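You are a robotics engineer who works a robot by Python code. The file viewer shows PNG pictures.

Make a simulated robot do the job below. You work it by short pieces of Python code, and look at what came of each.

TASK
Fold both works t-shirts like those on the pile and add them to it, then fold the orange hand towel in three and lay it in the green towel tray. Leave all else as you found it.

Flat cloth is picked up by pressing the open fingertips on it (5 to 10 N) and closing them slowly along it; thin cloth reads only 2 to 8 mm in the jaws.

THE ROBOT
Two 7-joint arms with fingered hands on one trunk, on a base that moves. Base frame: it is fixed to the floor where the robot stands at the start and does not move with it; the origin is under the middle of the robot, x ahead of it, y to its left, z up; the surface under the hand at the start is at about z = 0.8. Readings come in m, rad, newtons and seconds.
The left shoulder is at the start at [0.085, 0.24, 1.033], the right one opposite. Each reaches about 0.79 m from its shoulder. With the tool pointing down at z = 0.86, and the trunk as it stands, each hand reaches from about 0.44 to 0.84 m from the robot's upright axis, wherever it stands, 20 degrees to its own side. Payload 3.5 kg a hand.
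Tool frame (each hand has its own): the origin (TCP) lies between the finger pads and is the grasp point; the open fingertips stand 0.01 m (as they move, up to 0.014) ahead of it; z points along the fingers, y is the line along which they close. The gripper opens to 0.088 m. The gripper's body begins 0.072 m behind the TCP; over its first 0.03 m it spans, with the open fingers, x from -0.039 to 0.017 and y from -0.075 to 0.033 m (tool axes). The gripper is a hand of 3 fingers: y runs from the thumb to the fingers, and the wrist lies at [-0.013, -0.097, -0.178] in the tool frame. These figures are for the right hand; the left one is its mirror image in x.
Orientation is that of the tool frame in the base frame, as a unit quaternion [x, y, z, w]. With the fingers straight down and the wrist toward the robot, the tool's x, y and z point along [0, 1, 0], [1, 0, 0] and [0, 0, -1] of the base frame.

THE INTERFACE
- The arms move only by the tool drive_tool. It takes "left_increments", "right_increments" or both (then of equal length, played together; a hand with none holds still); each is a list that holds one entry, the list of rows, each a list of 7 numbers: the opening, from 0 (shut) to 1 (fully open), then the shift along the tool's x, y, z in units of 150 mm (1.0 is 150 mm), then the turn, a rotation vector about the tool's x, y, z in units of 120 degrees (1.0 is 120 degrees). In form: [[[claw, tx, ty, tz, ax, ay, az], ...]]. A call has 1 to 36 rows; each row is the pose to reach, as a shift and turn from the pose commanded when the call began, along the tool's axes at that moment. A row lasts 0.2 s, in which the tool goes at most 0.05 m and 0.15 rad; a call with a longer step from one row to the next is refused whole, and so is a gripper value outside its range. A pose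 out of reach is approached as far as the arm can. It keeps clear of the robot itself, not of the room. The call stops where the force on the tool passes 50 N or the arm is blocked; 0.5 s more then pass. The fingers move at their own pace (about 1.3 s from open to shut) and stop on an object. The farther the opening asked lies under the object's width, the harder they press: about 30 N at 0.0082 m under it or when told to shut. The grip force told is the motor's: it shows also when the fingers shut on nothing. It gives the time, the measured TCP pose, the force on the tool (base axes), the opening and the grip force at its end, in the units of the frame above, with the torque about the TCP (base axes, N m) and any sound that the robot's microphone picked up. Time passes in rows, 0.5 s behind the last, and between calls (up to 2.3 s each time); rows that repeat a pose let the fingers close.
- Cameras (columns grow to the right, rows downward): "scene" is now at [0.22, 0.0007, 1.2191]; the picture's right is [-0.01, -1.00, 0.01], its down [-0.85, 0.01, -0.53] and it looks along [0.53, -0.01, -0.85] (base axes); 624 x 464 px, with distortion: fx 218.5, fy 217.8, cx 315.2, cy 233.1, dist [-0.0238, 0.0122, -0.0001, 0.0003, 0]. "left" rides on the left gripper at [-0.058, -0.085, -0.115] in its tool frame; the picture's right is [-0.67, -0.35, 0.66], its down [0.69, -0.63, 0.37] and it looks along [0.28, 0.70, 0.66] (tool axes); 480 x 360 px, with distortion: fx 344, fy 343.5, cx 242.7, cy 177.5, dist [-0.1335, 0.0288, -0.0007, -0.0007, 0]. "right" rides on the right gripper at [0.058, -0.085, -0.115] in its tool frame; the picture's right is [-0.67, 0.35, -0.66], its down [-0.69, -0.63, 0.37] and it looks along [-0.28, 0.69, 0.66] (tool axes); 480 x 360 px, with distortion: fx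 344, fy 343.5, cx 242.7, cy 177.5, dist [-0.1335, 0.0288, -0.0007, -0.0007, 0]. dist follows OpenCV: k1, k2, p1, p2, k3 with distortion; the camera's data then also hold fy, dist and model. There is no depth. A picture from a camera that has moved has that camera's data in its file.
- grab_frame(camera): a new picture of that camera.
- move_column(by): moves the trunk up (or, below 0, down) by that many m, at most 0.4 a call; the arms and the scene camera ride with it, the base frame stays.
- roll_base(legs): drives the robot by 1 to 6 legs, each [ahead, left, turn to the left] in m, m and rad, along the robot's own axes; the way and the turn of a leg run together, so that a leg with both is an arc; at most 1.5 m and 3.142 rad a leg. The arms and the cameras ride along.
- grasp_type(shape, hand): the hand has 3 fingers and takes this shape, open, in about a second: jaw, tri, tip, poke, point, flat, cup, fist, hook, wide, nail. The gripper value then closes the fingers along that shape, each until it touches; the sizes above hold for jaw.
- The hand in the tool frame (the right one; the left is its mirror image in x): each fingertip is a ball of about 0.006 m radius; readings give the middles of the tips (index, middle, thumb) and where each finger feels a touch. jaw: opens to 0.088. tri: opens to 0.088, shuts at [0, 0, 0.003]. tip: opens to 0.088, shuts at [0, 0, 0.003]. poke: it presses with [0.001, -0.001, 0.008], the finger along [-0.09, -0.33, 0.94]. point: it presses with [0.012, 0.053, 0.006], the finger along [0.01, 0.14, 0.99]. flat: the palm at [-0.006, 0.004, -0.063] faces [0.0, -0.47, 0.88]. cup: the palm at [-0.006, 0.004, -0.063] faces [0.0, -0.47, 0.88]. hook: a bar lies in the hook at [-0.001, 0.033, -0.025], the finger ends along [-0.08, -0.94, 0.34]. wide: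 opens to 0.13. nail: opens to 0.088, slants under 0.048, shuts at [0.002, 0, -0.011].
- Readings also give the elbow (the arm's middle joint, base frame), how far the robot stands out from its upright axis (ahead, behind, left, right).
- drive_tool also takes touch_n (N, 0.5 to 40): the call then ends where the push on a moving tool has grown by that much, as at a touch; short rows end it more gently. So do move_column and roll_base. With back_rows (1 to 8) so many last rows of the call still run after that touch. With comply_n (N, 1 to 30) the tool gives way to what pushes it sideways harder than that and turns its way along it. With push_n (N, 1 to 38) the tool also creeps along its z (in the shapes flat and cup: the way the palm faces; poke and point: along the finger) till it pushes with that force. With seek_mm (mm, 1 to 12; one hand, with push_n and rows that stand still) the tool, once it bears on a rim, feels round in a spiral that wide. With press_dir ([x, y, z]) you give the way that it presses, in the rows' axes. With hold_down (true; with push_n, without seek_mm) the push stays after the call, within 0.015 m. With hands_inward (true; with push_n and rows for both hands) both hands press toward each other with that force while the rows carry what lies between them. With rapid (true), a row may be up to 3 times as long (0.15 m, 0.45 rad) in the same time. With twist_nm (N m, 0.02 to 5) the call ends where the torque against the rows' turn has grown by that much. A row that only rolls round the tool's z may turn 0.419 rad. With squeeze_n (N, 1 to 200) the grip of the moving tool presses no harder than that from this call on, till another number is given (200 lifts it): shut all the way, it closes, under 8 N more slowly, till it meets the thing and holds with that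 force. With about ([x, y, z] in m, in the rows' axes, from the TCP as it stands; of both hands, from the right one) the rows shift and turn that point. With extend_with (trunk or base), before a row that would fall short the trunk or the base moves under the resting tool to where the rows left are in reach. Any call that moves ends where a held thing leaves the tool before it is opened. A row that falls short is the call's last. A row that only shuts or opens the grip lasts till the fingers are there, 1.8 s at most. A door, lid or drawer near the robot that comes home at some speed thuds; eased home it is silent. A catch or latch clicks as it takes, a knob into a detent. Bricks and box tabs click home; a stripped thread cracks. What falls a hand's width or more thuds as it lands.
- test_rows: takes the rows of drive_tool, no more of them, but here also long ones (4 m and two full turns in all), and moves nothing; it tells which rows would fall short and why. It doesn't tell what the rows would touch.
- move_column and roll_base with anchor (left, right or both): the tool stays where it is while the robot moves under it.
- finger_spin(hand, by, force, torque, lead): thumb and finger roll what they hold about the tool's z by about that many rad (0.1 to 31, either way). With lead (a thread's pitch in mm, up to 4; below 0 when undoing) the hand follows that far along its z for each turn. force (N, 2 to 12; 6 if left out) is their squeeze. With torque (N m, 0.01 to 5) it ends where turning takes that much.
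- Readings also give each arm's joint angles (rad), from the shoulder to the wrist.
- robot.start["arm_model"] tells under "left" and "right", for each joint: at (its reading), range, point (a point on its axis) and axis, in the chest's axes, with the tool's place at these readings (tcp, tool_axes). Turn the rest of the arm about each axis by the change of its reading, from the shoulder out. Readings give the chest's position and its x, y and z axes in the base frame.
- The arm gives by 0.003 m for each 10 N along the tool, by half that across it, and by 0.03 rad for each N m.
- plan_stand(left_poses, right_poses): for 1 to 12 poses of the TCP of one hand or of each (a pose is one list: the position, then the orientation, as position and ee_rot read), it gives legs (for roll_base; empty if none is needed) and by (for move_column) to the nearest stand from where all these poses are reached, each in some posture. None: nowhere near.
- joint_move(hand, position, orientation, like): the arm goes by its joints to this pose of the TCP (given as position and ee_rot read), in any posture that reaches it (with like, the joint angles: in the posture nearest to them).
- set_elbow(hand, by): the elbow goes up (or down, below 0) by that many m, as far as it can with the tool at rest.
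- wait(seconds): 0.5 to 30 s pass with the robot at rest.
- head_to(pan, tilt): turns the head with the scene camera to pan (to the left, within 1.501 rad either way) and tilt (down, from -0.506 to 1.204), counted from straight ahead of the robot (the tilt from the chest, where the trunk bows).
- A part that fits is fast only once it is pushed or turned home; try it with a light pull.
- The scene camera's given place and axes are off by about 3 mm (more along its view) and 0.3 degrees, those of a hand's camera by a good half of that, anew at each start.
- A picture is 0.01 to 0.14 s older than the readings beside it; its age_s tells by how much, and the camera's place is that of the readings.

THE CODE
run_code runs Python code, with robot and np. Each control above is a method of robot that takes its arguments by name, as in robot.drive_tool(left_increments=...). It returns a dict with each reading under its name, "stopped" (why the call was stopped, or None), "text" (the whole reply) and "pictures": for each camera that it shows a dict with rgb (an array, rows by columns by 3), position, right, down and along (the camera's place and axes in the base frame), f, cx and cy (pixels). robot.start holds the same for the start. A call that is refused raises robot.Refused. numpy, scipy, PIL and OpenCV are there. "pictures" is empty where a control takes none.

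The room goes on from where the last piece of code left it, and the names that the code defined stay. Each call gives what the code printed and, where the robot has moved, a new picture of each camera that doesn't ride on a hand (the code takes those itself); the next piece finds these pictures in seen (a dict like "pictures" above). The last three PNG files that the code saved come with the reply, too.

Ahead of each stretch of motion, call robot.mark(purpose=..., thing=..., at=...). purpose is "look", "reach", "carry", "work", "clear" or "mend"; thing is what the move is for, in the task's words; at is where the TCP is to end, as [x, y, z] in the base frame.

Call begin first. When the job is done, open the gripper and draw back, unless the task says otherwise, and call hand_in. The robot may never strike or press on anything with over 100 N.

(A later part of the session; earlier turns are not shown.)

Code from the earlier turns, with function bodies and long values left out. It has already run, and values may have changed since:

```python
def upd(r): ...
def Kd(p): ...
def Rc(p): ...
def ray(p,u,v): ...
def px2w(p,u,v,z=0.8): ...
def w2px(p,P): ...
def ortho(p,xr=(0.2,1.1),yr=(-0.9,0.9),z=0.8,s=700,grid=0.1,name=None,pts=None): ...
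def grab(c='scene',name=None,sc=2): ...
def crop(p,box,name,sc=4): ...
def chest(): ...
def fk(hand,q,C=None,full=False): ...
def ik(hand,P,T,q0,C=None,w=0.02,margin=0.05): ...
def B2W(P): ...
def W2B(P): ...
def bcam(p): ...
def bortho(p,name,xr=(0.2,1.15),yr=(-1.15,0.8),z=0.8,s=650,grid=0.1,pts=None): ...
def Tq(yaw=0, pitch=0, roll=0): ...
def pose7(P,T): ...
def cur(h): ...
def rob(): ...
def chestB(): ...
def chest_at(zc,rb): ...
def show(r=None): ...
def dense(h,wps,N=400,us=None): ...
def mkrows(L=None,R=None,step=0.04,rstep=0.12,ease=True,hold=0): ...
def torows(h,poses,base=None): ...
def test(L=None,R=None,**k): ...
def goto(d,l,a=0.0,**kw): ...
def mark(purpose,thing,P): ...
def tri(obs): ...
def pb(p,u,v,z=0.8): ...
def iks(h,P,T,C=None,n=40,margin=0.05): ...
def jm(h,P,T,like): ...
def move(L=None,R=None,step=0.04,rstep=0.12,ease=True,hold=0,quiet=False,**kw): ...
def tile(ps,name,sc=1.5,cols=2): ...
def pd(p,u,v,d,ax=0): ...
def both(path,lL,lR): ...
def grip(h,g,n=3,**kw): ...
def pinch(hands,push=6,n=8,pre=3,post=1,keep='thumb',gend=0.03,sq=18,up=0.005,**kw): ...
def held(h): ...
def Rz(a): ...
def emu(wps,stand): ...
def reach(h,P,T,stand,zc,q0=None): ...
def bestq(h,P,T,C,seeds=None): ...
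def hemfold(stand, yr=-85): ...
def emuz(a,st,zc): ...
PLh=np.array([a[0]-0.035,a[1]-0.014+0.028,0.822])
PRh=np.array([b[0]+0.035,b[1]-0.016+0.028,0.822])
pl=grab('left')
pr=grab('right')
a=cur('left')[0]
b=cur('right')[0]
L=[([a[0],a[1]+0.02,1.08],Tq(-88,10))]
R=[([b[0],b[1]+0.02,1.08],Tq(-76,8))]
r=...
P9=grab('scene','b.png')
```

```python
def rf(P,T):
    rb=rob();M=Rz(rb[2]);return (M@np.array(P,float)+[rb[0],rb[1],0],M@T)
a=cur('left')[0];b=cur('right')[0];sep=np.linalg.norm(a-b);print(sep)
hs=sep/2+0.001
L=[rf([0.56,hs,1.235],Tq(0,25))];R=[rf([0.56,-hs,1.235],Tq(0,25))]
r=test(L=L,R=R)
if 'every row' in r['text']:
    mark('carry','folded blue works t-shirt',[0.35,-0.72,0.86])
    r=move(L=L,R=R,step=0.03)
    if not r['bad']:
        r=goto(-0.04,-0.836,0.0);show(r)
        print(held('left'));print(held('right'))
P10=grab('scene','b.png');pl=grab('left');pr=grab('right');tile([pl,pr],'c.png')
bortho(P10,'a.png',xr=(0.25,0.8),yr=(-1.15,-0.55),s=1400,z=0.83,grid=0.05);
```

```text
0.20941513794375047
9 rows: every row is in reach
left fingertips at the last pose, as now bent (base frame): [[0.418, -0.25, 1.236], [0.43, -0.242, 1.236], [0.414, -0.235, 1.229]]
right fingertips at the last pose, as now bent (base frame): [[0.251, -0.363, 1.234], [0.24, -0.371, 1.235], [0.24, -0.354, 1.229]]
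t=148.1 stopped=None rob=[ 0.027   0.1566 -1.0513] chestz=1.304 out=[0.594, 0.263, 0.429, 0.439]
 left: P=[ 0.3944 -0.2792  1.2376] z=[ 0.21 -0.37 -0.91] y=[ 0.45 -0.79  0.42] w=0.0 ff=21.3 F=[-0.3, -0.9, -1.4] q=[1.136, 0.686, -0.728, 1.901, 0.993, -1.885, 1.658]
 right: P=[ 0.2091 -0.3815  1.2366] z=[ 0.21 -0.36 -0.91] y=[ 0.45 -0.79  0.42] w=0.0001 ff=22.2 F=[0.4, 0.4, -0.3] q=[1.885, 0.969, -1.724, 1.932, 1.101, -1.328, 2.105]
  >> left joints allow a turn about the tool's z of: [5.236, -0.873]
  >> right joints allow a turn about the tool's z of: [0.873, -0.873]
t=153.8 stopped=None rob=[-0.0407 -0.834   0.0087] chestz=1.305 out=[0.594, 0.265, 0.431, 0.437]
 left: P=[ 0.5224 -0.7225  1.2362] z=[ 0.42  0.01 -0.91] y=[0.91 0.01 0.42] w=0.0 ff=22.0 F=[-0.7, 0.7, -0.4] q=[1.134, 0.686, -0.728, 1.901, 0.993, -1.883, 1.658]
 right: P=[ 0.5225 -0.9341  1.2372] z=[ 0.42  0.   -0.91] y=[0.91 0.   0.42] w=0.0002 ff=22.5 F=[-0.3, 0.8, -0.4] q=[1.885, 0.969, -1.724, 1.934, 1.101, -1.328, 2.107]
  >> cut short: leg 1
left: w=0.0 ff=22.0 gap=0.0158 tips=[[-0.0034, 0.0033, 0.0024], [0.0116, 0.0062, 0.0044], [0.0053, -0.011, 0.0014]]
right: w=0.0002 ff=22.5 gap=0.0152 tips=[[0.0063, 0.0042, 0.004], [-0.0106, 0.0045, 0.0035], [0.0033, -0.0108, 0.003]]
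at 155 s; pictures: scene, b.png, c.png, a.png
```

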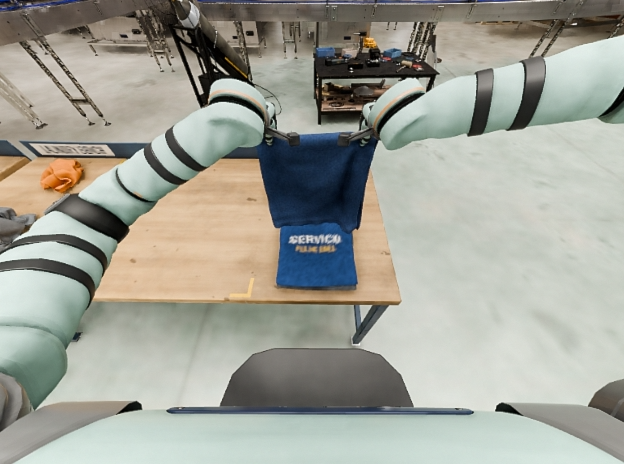

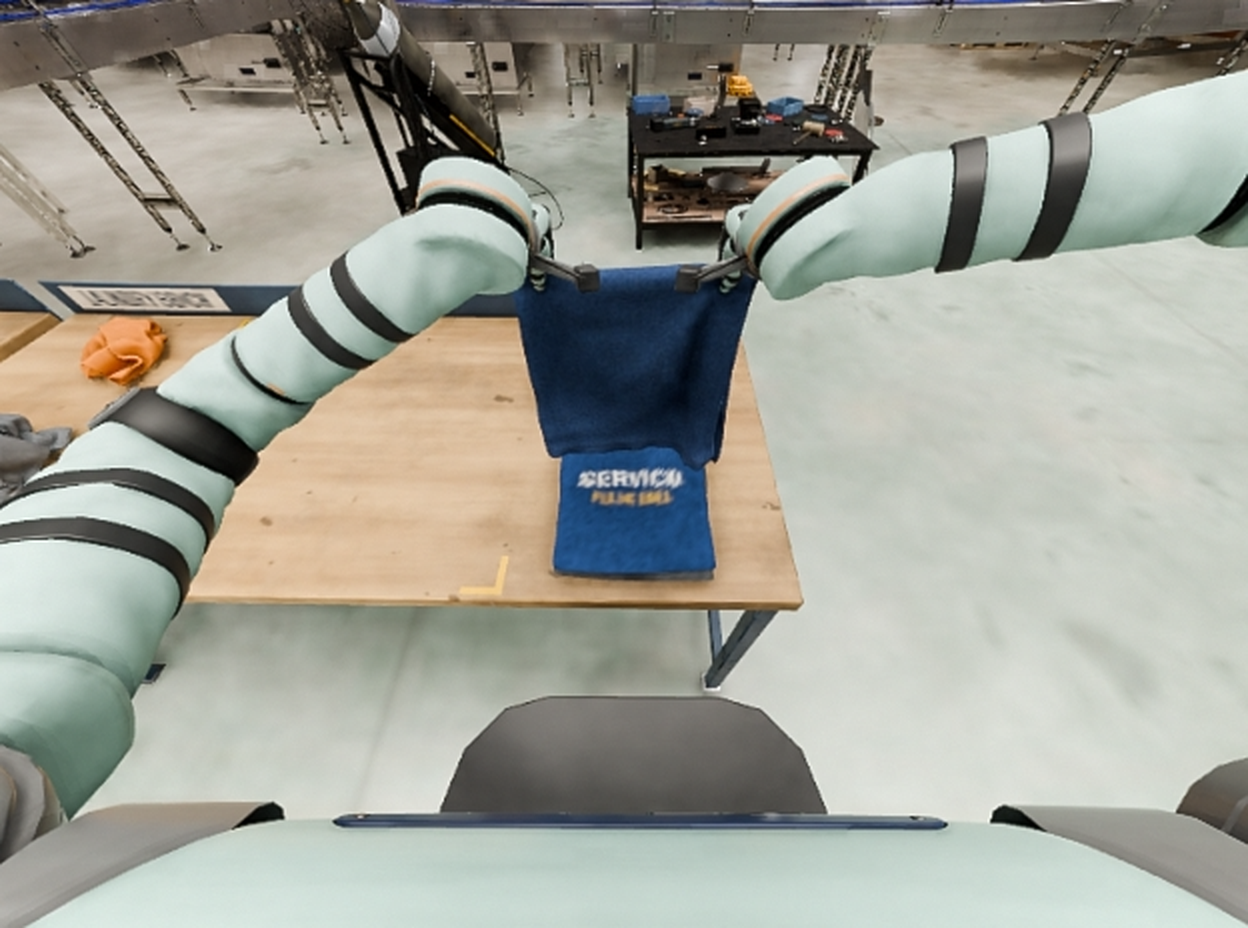

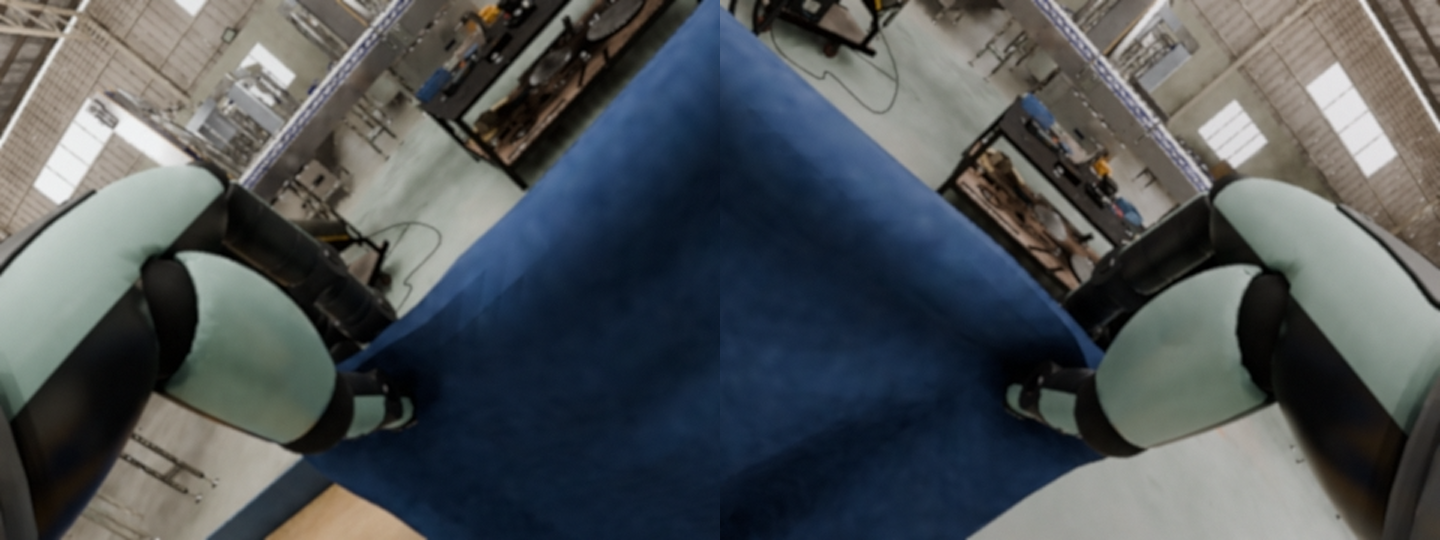

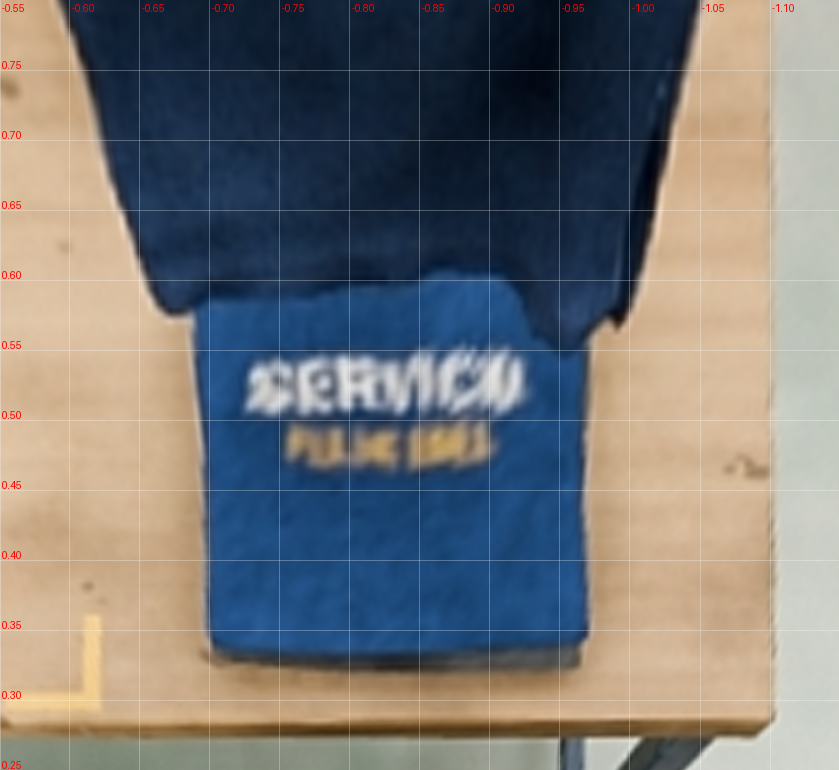

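```python
print([l for l in r['text'].split('\n') if not l.startswith(('left_','right_'))])
print(pd(P10,275,228,0.52),pd(P10,355,231,0.52),pd(P10,320,225,0.52))
def laypath(path,lc,hs,tilt=0.0,d0=0.35):
    L=[];R=[]
    for d,z,p in path:
        c=np.array([d,lc+tilt*(d-d0),z]);e=np.array([-tilt,1,0])*hs
        L.append((c+e,Tq(np.degrees(tilt),p)));R.append((c-e,Tq(np.degrees(tilt),p)))
    return dict(L=L,R=R)
path=[(0.70,1.215,40),(0.685,1.165,40),(0.555,1.04,36),(0.43,0.925,32),(0.362,0.868,28)]
A=laypath(path,-0.832,0.105,0.02)
test(**A);
```

```text
['time_s: 153.8', 'trunk travel left (down, up): [-0.378, 0.076]', 'robot x, y, heading: [0.033, -0.8343, 0.097]', 'stands out: [0.594, 0.265, 0.431, 0.437]', 'chest position: [0.0109, -0.836, 1.305]', 'chest axes: [[0.9946, 0.1016, -0.0196], [-0.1017, 0.9948, -0.0012], [0.0194, 0.0032, 0.9998]]', 'head pan, tilt: [0.0, 0.899]', 'cut short: leg 1']
[ 0.52   -0.6842  0.901 ] [ 0.52   -0.9704  0.8884] [ 0.52   -0.844   0.9204]
20 rows: every row is in reach
left fingertips at the last pose, as now bent (base frame): [[0.427, -0.696, 0.867], [0.428, -0.68, 0.868], [0.413, -0.687, 0.861]]
right fingertips at the last pose, as now bent (base frame): [[0.45, -0.896, 0.865], [0.452, -0.912, 0.866], [0.437, -0.9, 0.859]]
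at 155 s; pictures: scene
```

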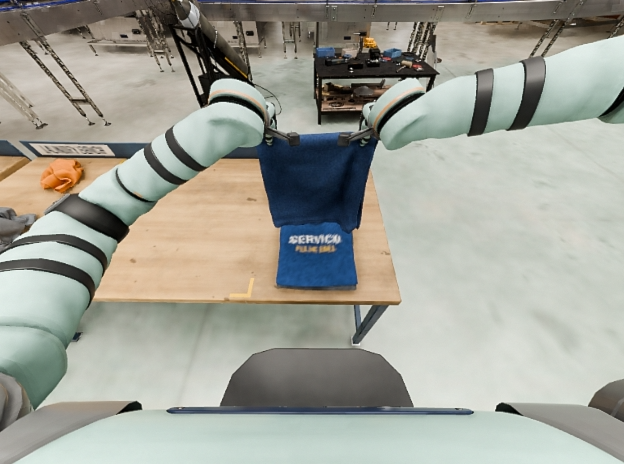

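```python
mark('carry','folded blue works t-shirt',[0.362,-0.727,0.868])
r=move(**laypath(path[:4],-0.832,0.105,0.02),step=0.028)
P11=grab('scene','b.png')
bortho(P11,'a.png',xr=(0.25,0.8),yr=(-1.15,-0.55),s=1400,z=0.85,grid=0.05)
tile([grab('left'),grab('right')],'c.png')
print(held('left'));print(held('right'))
```

```text
t=161.2 stopped=None rob=[-0.0408 -0.8338  0.0087] chestz=1.304 out=[0.496, 0.265, 0.434, 0.435]
 left: P=[ 0.4278 -0.7261  0.925 ] z=[ 0.53  0.01 -0.85] y=[0.85 0.02 0.53] w=0.0 ff=22.0 F=[0.5, -1.2, -0.1] q=[0.435, 0.548, -1.058, 1.813, -0.183, -1.36, 1.845]
 right: P=[ 0.432  -0.9367  0.9253] z=[ 0.53  0.01 -0.85] y=[0.85 0.02 0.53] w=0.0002 ff=22.2 F=[0.0, 0.6, -0.6] q=[1.0, 0.67, -1.744, 1.82, 0.183, -1.669, 2.552]
  >> left joints allow a turn about the tool's z of: [5.585, -1.047]
  >> right joints allow a turn about the tool's z of: [1.571, -1.745]
left: w=0.0 ff=22.0 gap=0.0146 tips=[[-0.004, 0.002, 0.0034], [0.0047, 0.0061, 0.0041], [0.005, -0.0105, 0.0017]]
right: w=0.0002 ff=22.2 gap=0.0152 tips=[[0.0063, 0.0042, 0.004], [-0.0106, 0.0045, 0.0035], [0.0033, -0.0108, 0.003]]
at 163 s; pictures: scene, b.png, a.png, c.png
```

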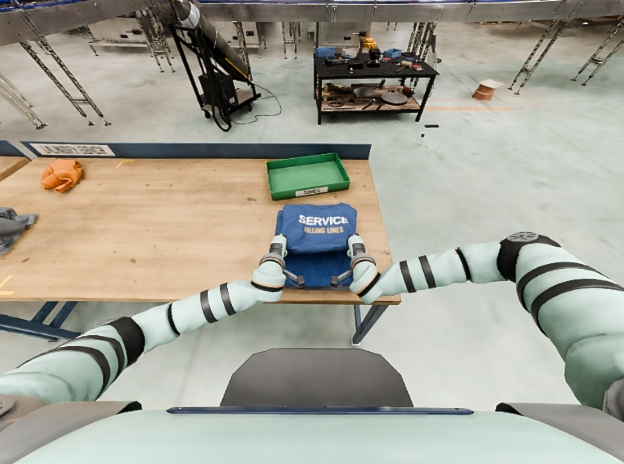

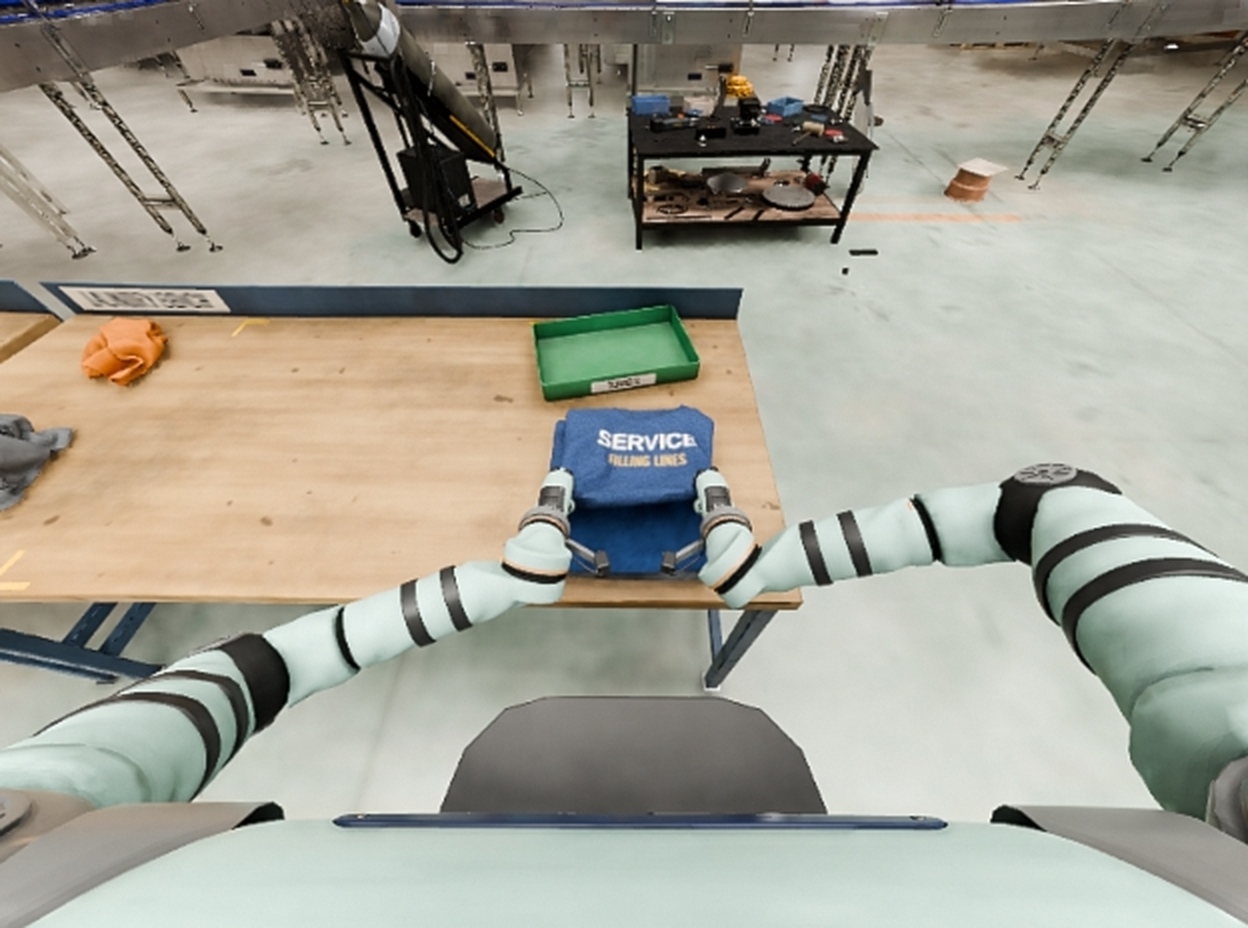

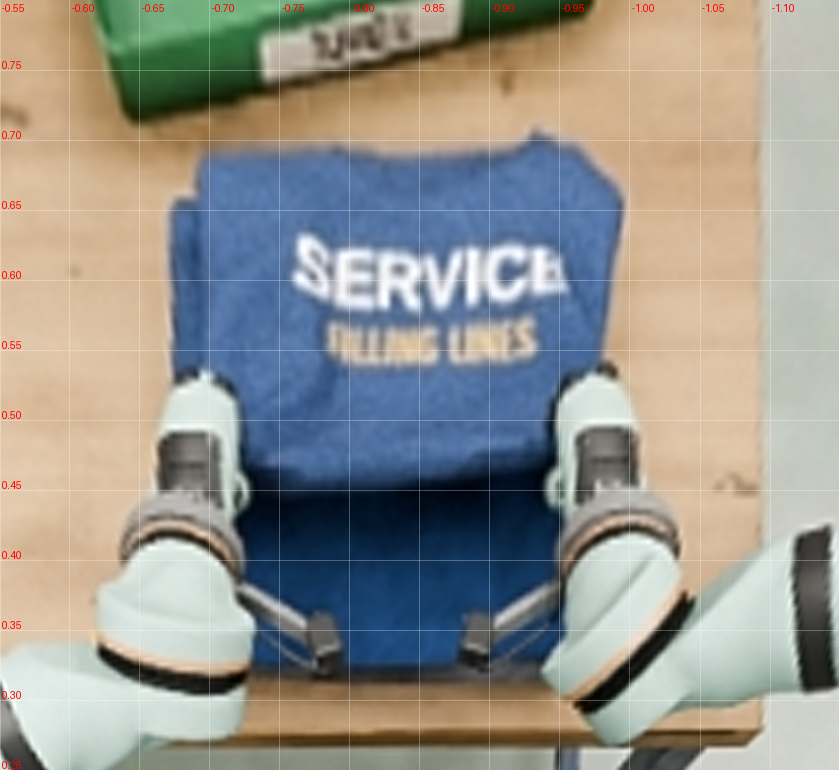

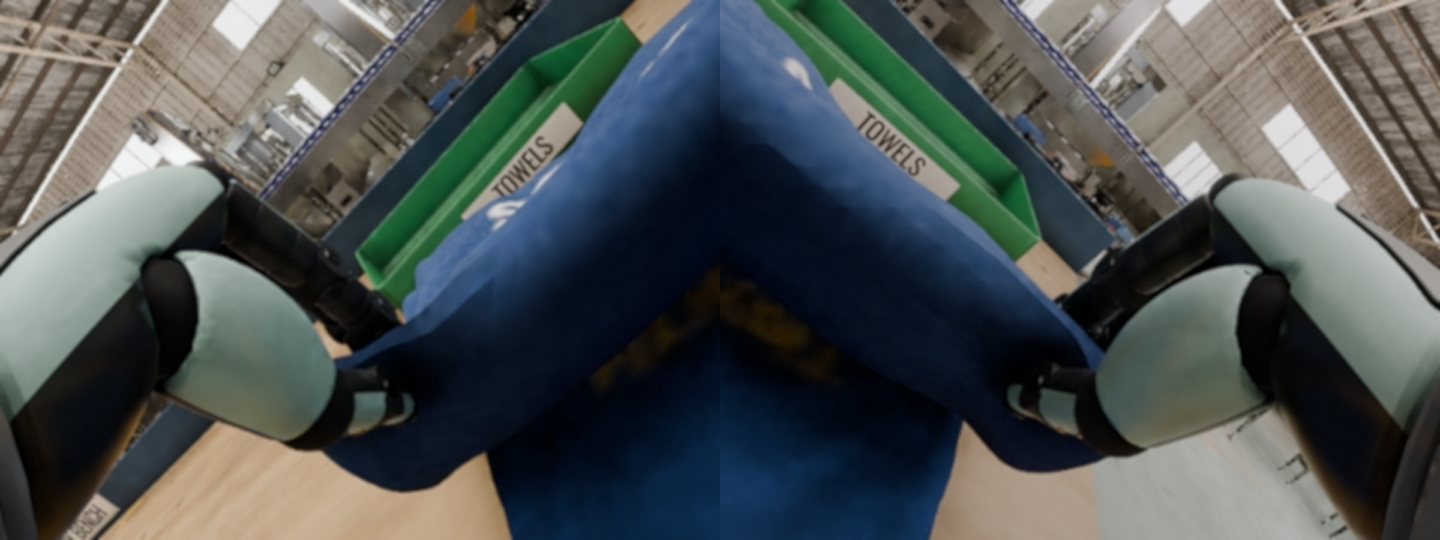

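```python
mark('carry','folded blue works t-shirt',[0.358,-0.722,0.872])
r=move(**laypath([(0.385,0.90,31),(0.355,0.874,28)],-0.826,0.105,0.02),step=0.02)
P11=grab('scene','b.png')
bortho(P11,'a.png',xr=(0.25,0.8),yr=(-1.15,-0.55),s=1400,z=0.855,grid=0.05)
tile([grab('left'),grab('right')],'c.png')
print(held('left'));print(held('right'))
```

```text
t=165.1 stopped=None rob=[-0.0408 -0.8338  0.0087] chestz=1.304 out=[0.424, 0.265, 0.443, 0.429]
 left: P=[ 0.3526 -0.7205  0.874 ] z=[ 0.47  0.01 -0.88] y=[0.88 0.02 0.47] w=0.0 ff=22.0 F=[1.2, -1.1, -0.3] q=[0.269, 0.564, -1.129, 1.864, -0.302, -1.384, 1.92]
 right: P=[ 0.3579 -0.932   0.8716] z=[ 0.47  0.   -0.88] y=[0.88 0.02 0.47] w=0.0002 ff=21.8 F=[1.0, 0.8, -0.5] q=[0.845, 0.609, -1.787, 1.847, 0.152, -1.799, 2.609]
  >> left joints allow a turn about the tool's z of: [5.585, -1.222]
  >> right joints allow a turn about the tool's z of: [1.571, -2.094]
left: w=0.0 ff=22.0 gap=0.0147 tips=[[-0.004, 0.002, 0.0034], [0.0047, 0.0061, 0.0041], [0.005, -0.0107, 0.0024]]
right: w=0.0002 ff=21.8 gap=0.0150 tips=[[0.0063, 0.0042, 0.004], [-0.0101, 0.0042, 0.002], [0.0033, -0.0108, 0.003]]
at 166 s; pictures: scene, b.png, a.png, c.png
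```

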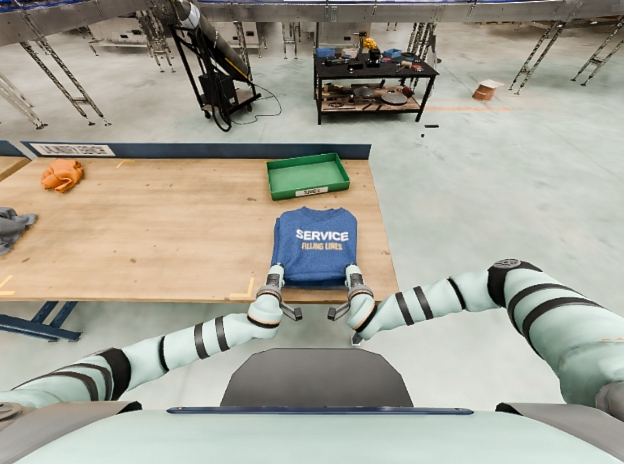

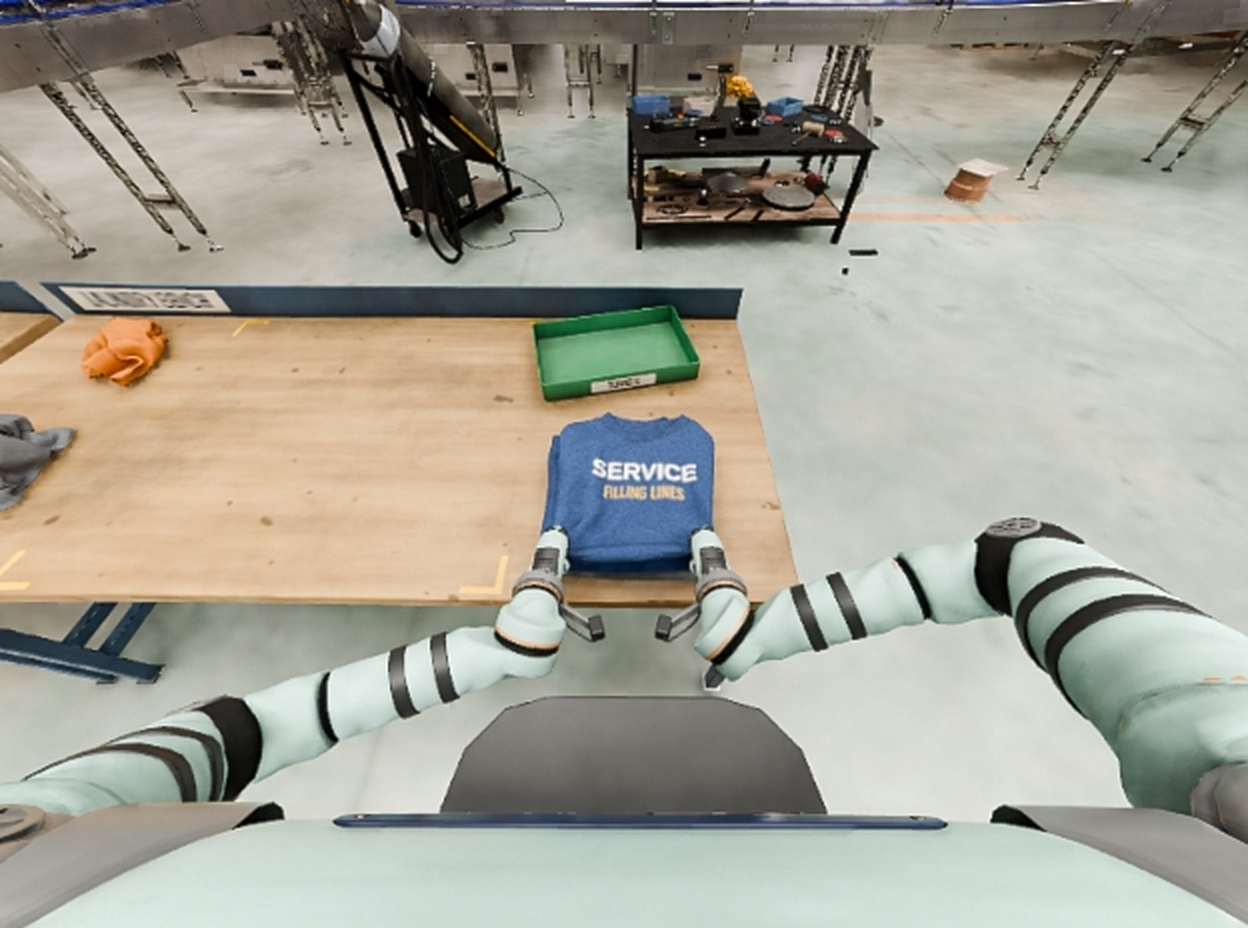

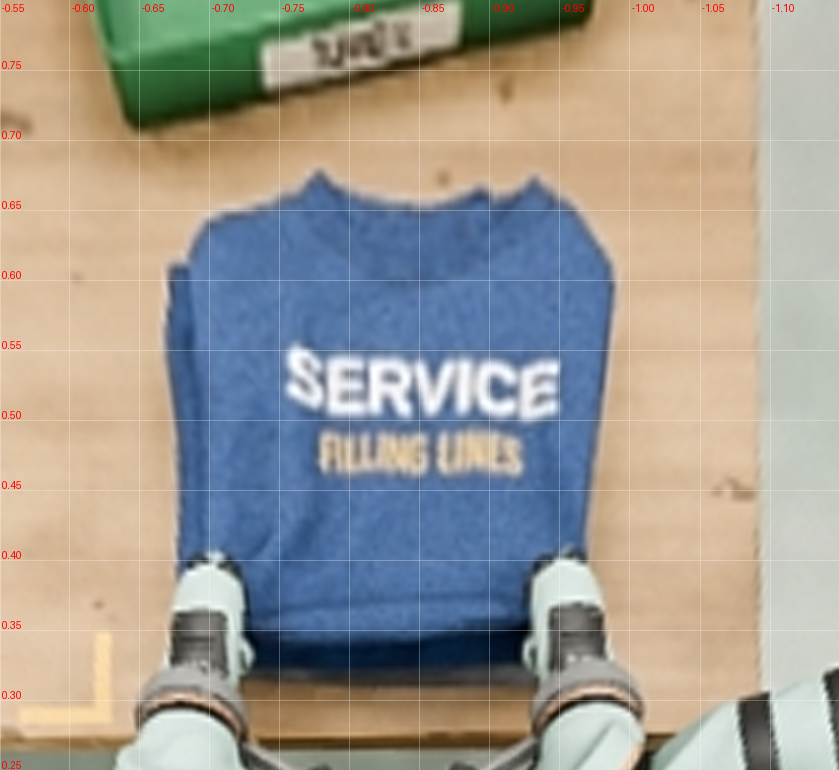

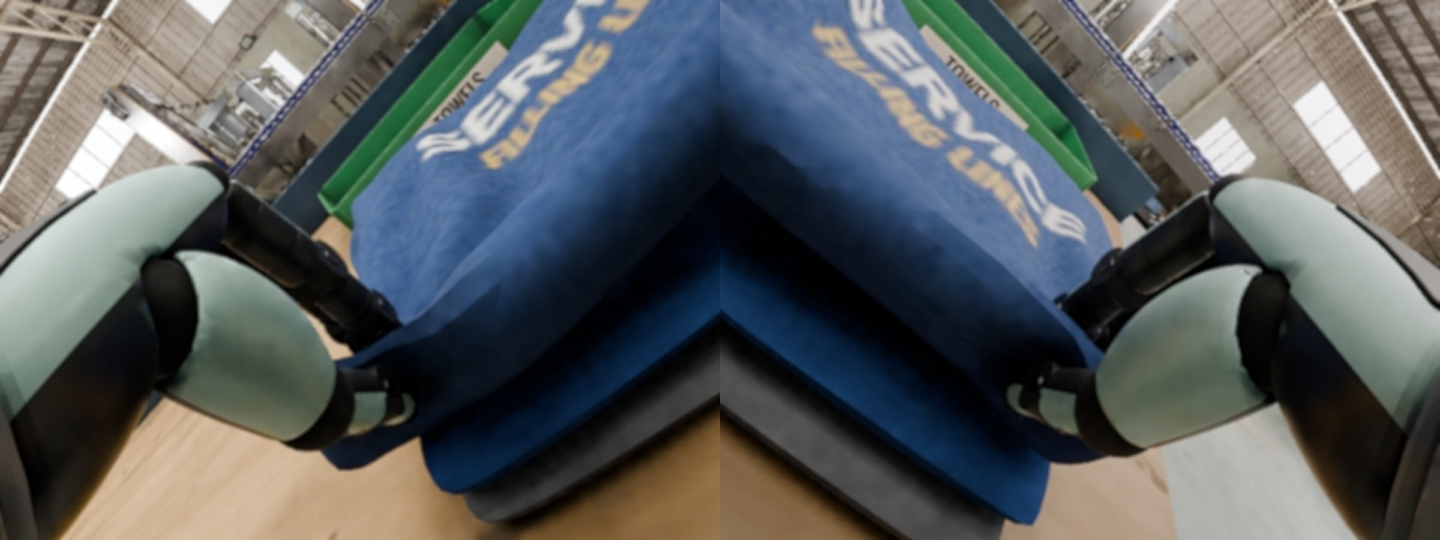

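```python
mark('clear','folded blue works t-shirt',[0.30,-0.68,0.95])
L=[([0.345,-0.721,0.866],Tq(1,26),0.0),([0.34,-0.721,0.868],Tq(1,24),0.42),([0.305,-0.715,0.905],Tq(1,20),0.5),([0.33,-0.60,1.0],Tq(0,15),0.6)]
R=[([0.349,-0.931,0.866],Tq(1,26),0.0),([0.344,-0.931,0.868],Tq(1,24),0.42),([0.305,-0.937,0.905],Tq(1,20),0.5),([0.33,-1.06,1.0],Tq(0,15),0.6)]
r=test(L=L,R=R)
if 'every row' in r['text']:
    r=move(L=L,R=R,step=0.03)
P12=grab('scene');crop(P12,(250,180,390,310),'b.png',7)
bortho(P12,'a.png',xr=(0.25,0.8),yr=(-1.15,-0.55),s=1400,z=0.85,grid=0.05)
pl=grab('left');pr=grab('right');tile([pl,pr],'c.png')
```

```text
11 rows: every row is in reach
left fingertips at the last pose, as now bent (base frame): [[0.386, -0.572, 0.998], [0.389, -0.563, 0.998], [0.372, -0.564, 0.994]]
right fingertips at the last pose, as now bent (base frame): [[0.426, -1.02, 0.998], [0.427, -1.036, 1.0], [0.412, -1.024, 0.995]]
t=169.2 stopped=None rob=[-0.0408 -0.8338  0.0087] chestz=1.303 out=[0.425, 0.265, 0.563, 0.562]
 left: P=[ 0.33   -0.5997  1.0009] z=[ 0.26 -0.   -0.97] y=[ 0.97 -0.    0.26] w=0.0522 ff=0.1 F=[0.6, -0.3, 0.7] q=[0.23, 1.077, -0.742, 2.402, 0.469, -1.466, 1.656]
 right: P=[ 0.3298 -1.0593  1.0005] z=[ 0.26  0.01 -0.96] y=[0.96 0.01 0.26] w=0.0516 ff=0.1 F=[-0.1, -0.3, 0.7] q=[1.023, 1.288, -1.7, 2.442, 0.393, -1.518, 2.342]
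  >> left joints allow a turn about the tool's z of: [1.047, -1.571]
  >> right joints allow a turn about the tool's z of: [1.571, -5.411]
at 169 s; pictures: scene, b.png, a.png, c.png
```

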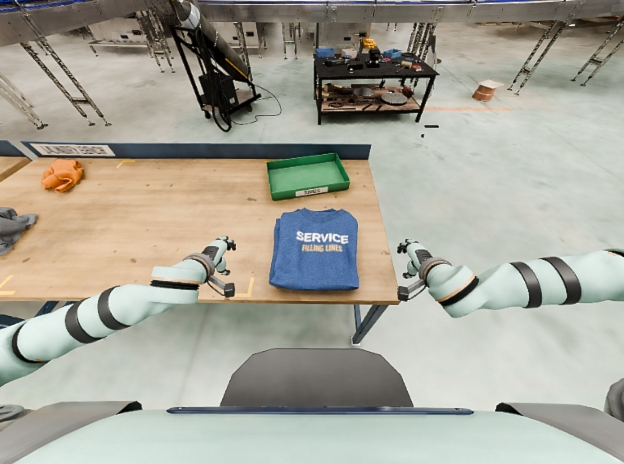

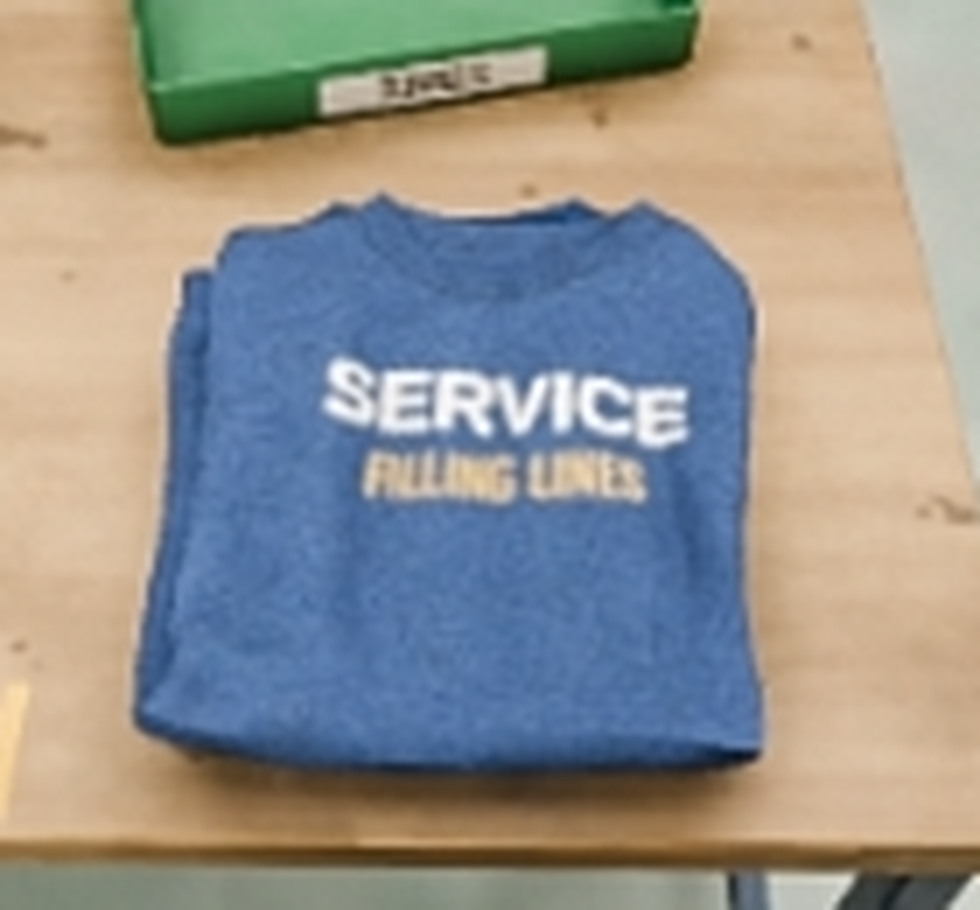

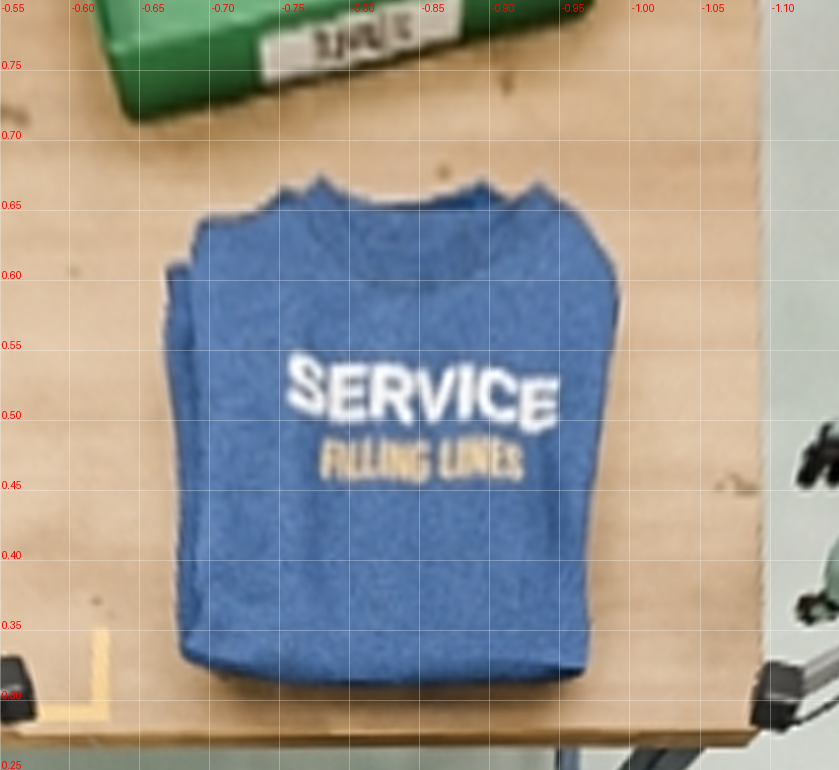

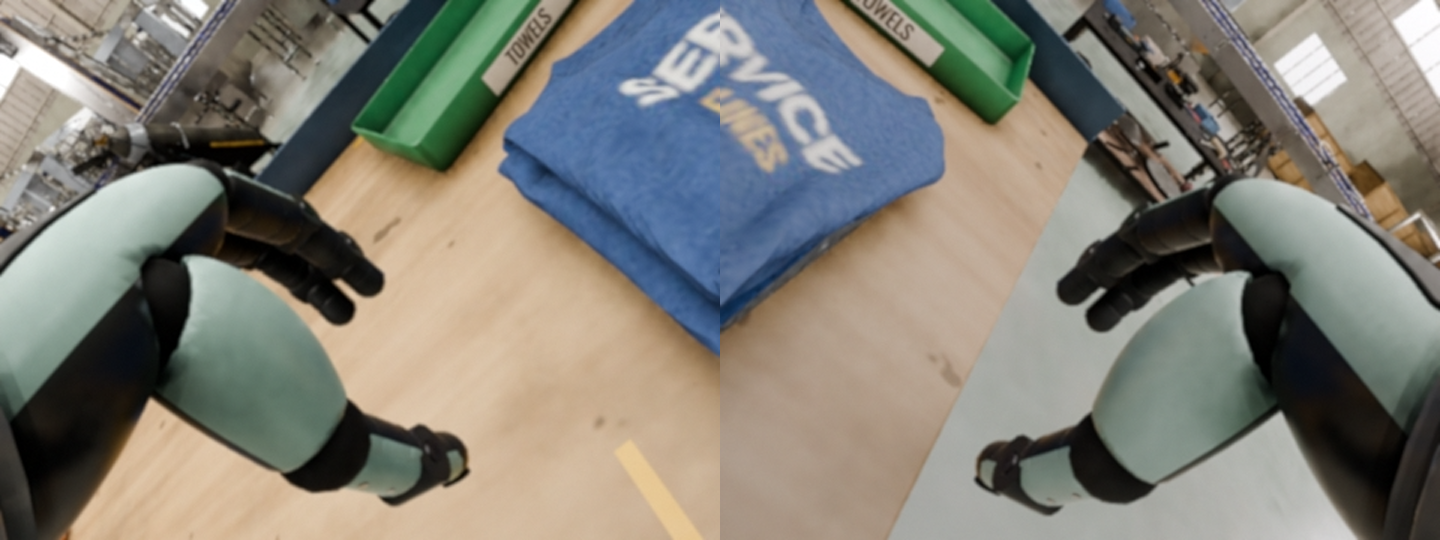

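```python
print('lower left',tri([(P12,276.4,218.9),(pl,500/1.5,170/1.5)]))
print('upper left',tri([(P12,282.6,213.3),(pl,505/1.5,130/1.5)]))
print('right',tri([(P12,357.4,221.4),(pr,223/1.5,140/1.5)]))
print('S',tri([(P12,250+328/7,180+408/7),(pl,620/1.5,88/1.5)]))
print('E',tri([(P12,250+685/7,180+440/7),(pr,118/1.5,172/1.5)]))
crop(pl,(280,0,480,260),'a.png',4);crop(pr,(0,0,220,240),'b.png',4)
```

```text
lower left (array([ 0.614 , -0.6687,  0.8431]), [0.3, 1.1])
upper left (array([ 0.6286, -0.6953,  0.8601]), [0.0, 0.2])
right (array([ 0.5467, -0.9765,  0.9058]), [1.2, 4.1])
S (array([ 0.4906, -0.7568,  0.8924]), [3.0, 12.3])
E (array([ 0.4789, -0.9448,  0.872 ]), [0.3, 1.0])
at 169 s; pictures: a.png, b.png
```

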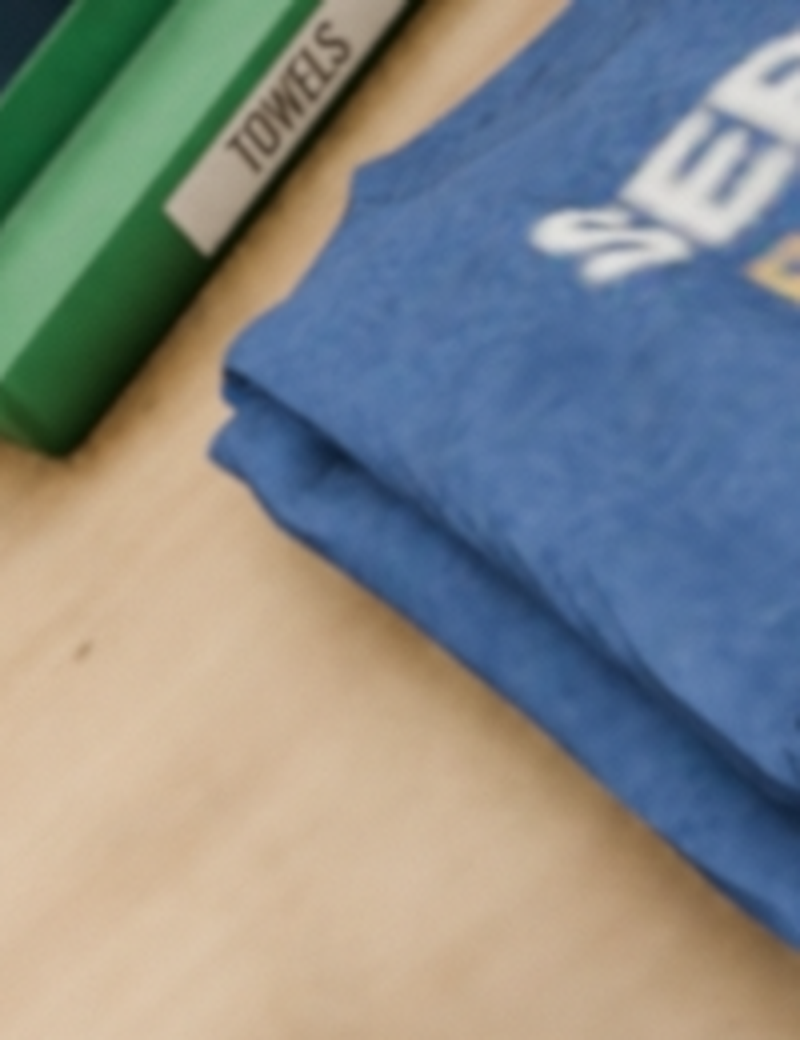

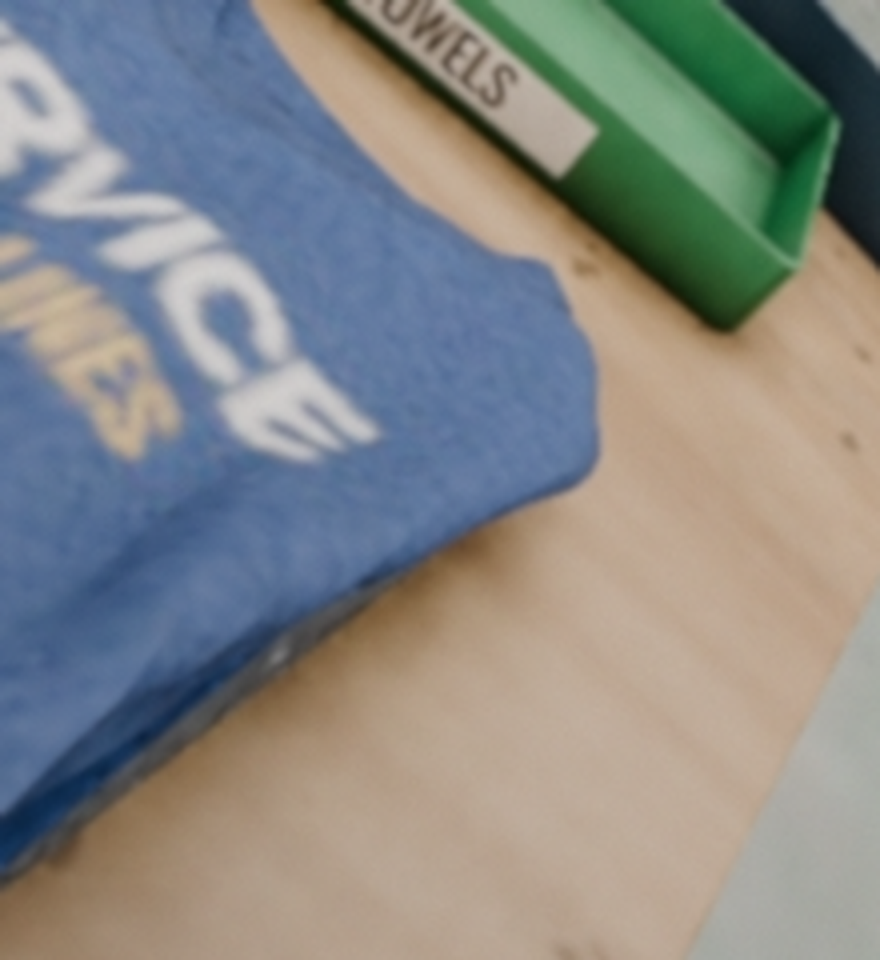

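```python
mark('work','folded blue works t-shirt on the pile',[0.56,-0.678,0.832])
r=move(L=[([0.52,-0.62,1.0],Tq(0,0),0.9)],R=[([0.52,-1.04,1.0],Tq(0,0),0.9)])
r=upd(robot.move_column(by=-0.1))
L=[([0.56,-0.635,0.84],Tq(1,0),0.9),([0.56,-0.678,0.833],Tq(1,0),0.9)];R=[([0.565,-1.025,0.84],Tq(1,0),0.9),([0.565,-0.974,0.835],Tq(1,0),0.9)]
r=move(L=L,R=R,step=0.018)
P13=grab('scene');pl=grab('left');pr=grab('right')
mark('clear','folded blue works t-shirt on the pile',[0.53,-0.62,0.93])
r=move(L=[([0.56,-0.645,0.845],Tq(1,0)),([0.50,-0.60,0.95],Tq(0,0))],R=[([0.565,-1.01,0.845],Tq(1,0)),([0.50,-1.06,0.95],Tq(0,0))],step=0.03)
P14=grab('scene')
a=bortho(P13,None,xr=(0.25,0.8),yr=(-1.1,-0.55),s=1300,z=0.85);bortho(P14,'a.png',xr=(0.25,0.8),yr=(-1.1,-0.55),s=1300,z=0.85,grid=0.05)
tile([pl,pr,P13,P14],'c.png')
```

```text
t=171.8 stopped=None rob=[-0.0408 -0.8338  0.0087] chestz=1.304 out=[0.631, 0.265, 0.479, 0.484]
 left: P=[ 0.5217 -0.6189  0.998 ] z=[ 0. -0. -1.] y=[ 1. -0.  0.] w=0.0795 ff=0.0 F=[0.5, 0.5, -0.1] q=[0.815, 0.768, -0.803, 1.564, 1.019, -1.384, 1.225]
 right: P=[ 0.5189 -1.0406  1.0002] z=[-0. -0. -1.] y=[ 1. -0. -0.] w=0.0798 ff=0.0 F=[-0.1, -0.1, 0.6] q=[1.389, 0.967, -1.712, 1.621, 1.089, -0.937, 1.641]
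  >> left joints allow a turn about the tool's z of: [1.745, -1.92]
  >> right joints allow a turn about the tool's z of: [1.92, -0.349]
t=176.1 stopped=None rob=[-0.0408 -0.8338  0.0087] chestz=1.203 out=[0.67, 0.265, 0.404, 0.421]
 left: P=[ 0.5605 -0.6776  0.8325] z=[-0. -0. -1.] y=[ 1.    0.02 -0.  ] w=0.079 ff=0.1 F=[0.6, 4.8, 0.4] q=[0.82, 0.473, -0.696, 1.314, 0.752, -1.34, 1.157]
 right: P=[ 0.5666 -0.9746  0.8335] z=[ 0.  0. -1.] y=[1.   0.01 0.  ] w=0.0798 ff=0.0 F=[-0.5, -2.5, 0.7] q=[1.066, 0.656, -1.176, 1.319, 0.927, -1.143, 1.41]
  >> left_touch: [[-0.0084, 0.0462, 0.0016], -, -]
  >> right_touch: [[0.0083, 0.0449, 0.0043], -, -]
  >> left joints allow a turn about the tool's z of: [1.396, -1.396]
  >> right joints allow a turn about the tool's z of: [1.396, -0.524]
t=178.7 stopped=None rob=[-0.0408 -0.8338  0.0087] chestz=1.203 out=[0.608, 0.265, 0.501, 0.526]
 left: P=[ 0.4995 -0.6011  0.9487] z=[ 0. -0. -1.] y=[ 1. -0.  0.] w=0.08 ff=0.1 F=[0.1, 0.2, -0.8] q=[0.733, 0.819, -0.527, 1.833, 1.133, -1.686, 1.269]
 right: P=[ 0.4987 -1.059   0.9495] z=[-0.  0. -1.] y=[ 1.  0. -0.] w=0.0793 ff=0.1 F=[0.5, -0.4, -0.9] q=[1.079, 1.131, -1.093, 1.876, 1.19, -1.332, 1.501]
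  >> left joints allow a turn about the tool's z of: [2.793, -1.047]
  >> right joints allow a turn about the tool's z of: [1.047, -2.793]
at 179 s; pictures: scene, a.png, c.png
```

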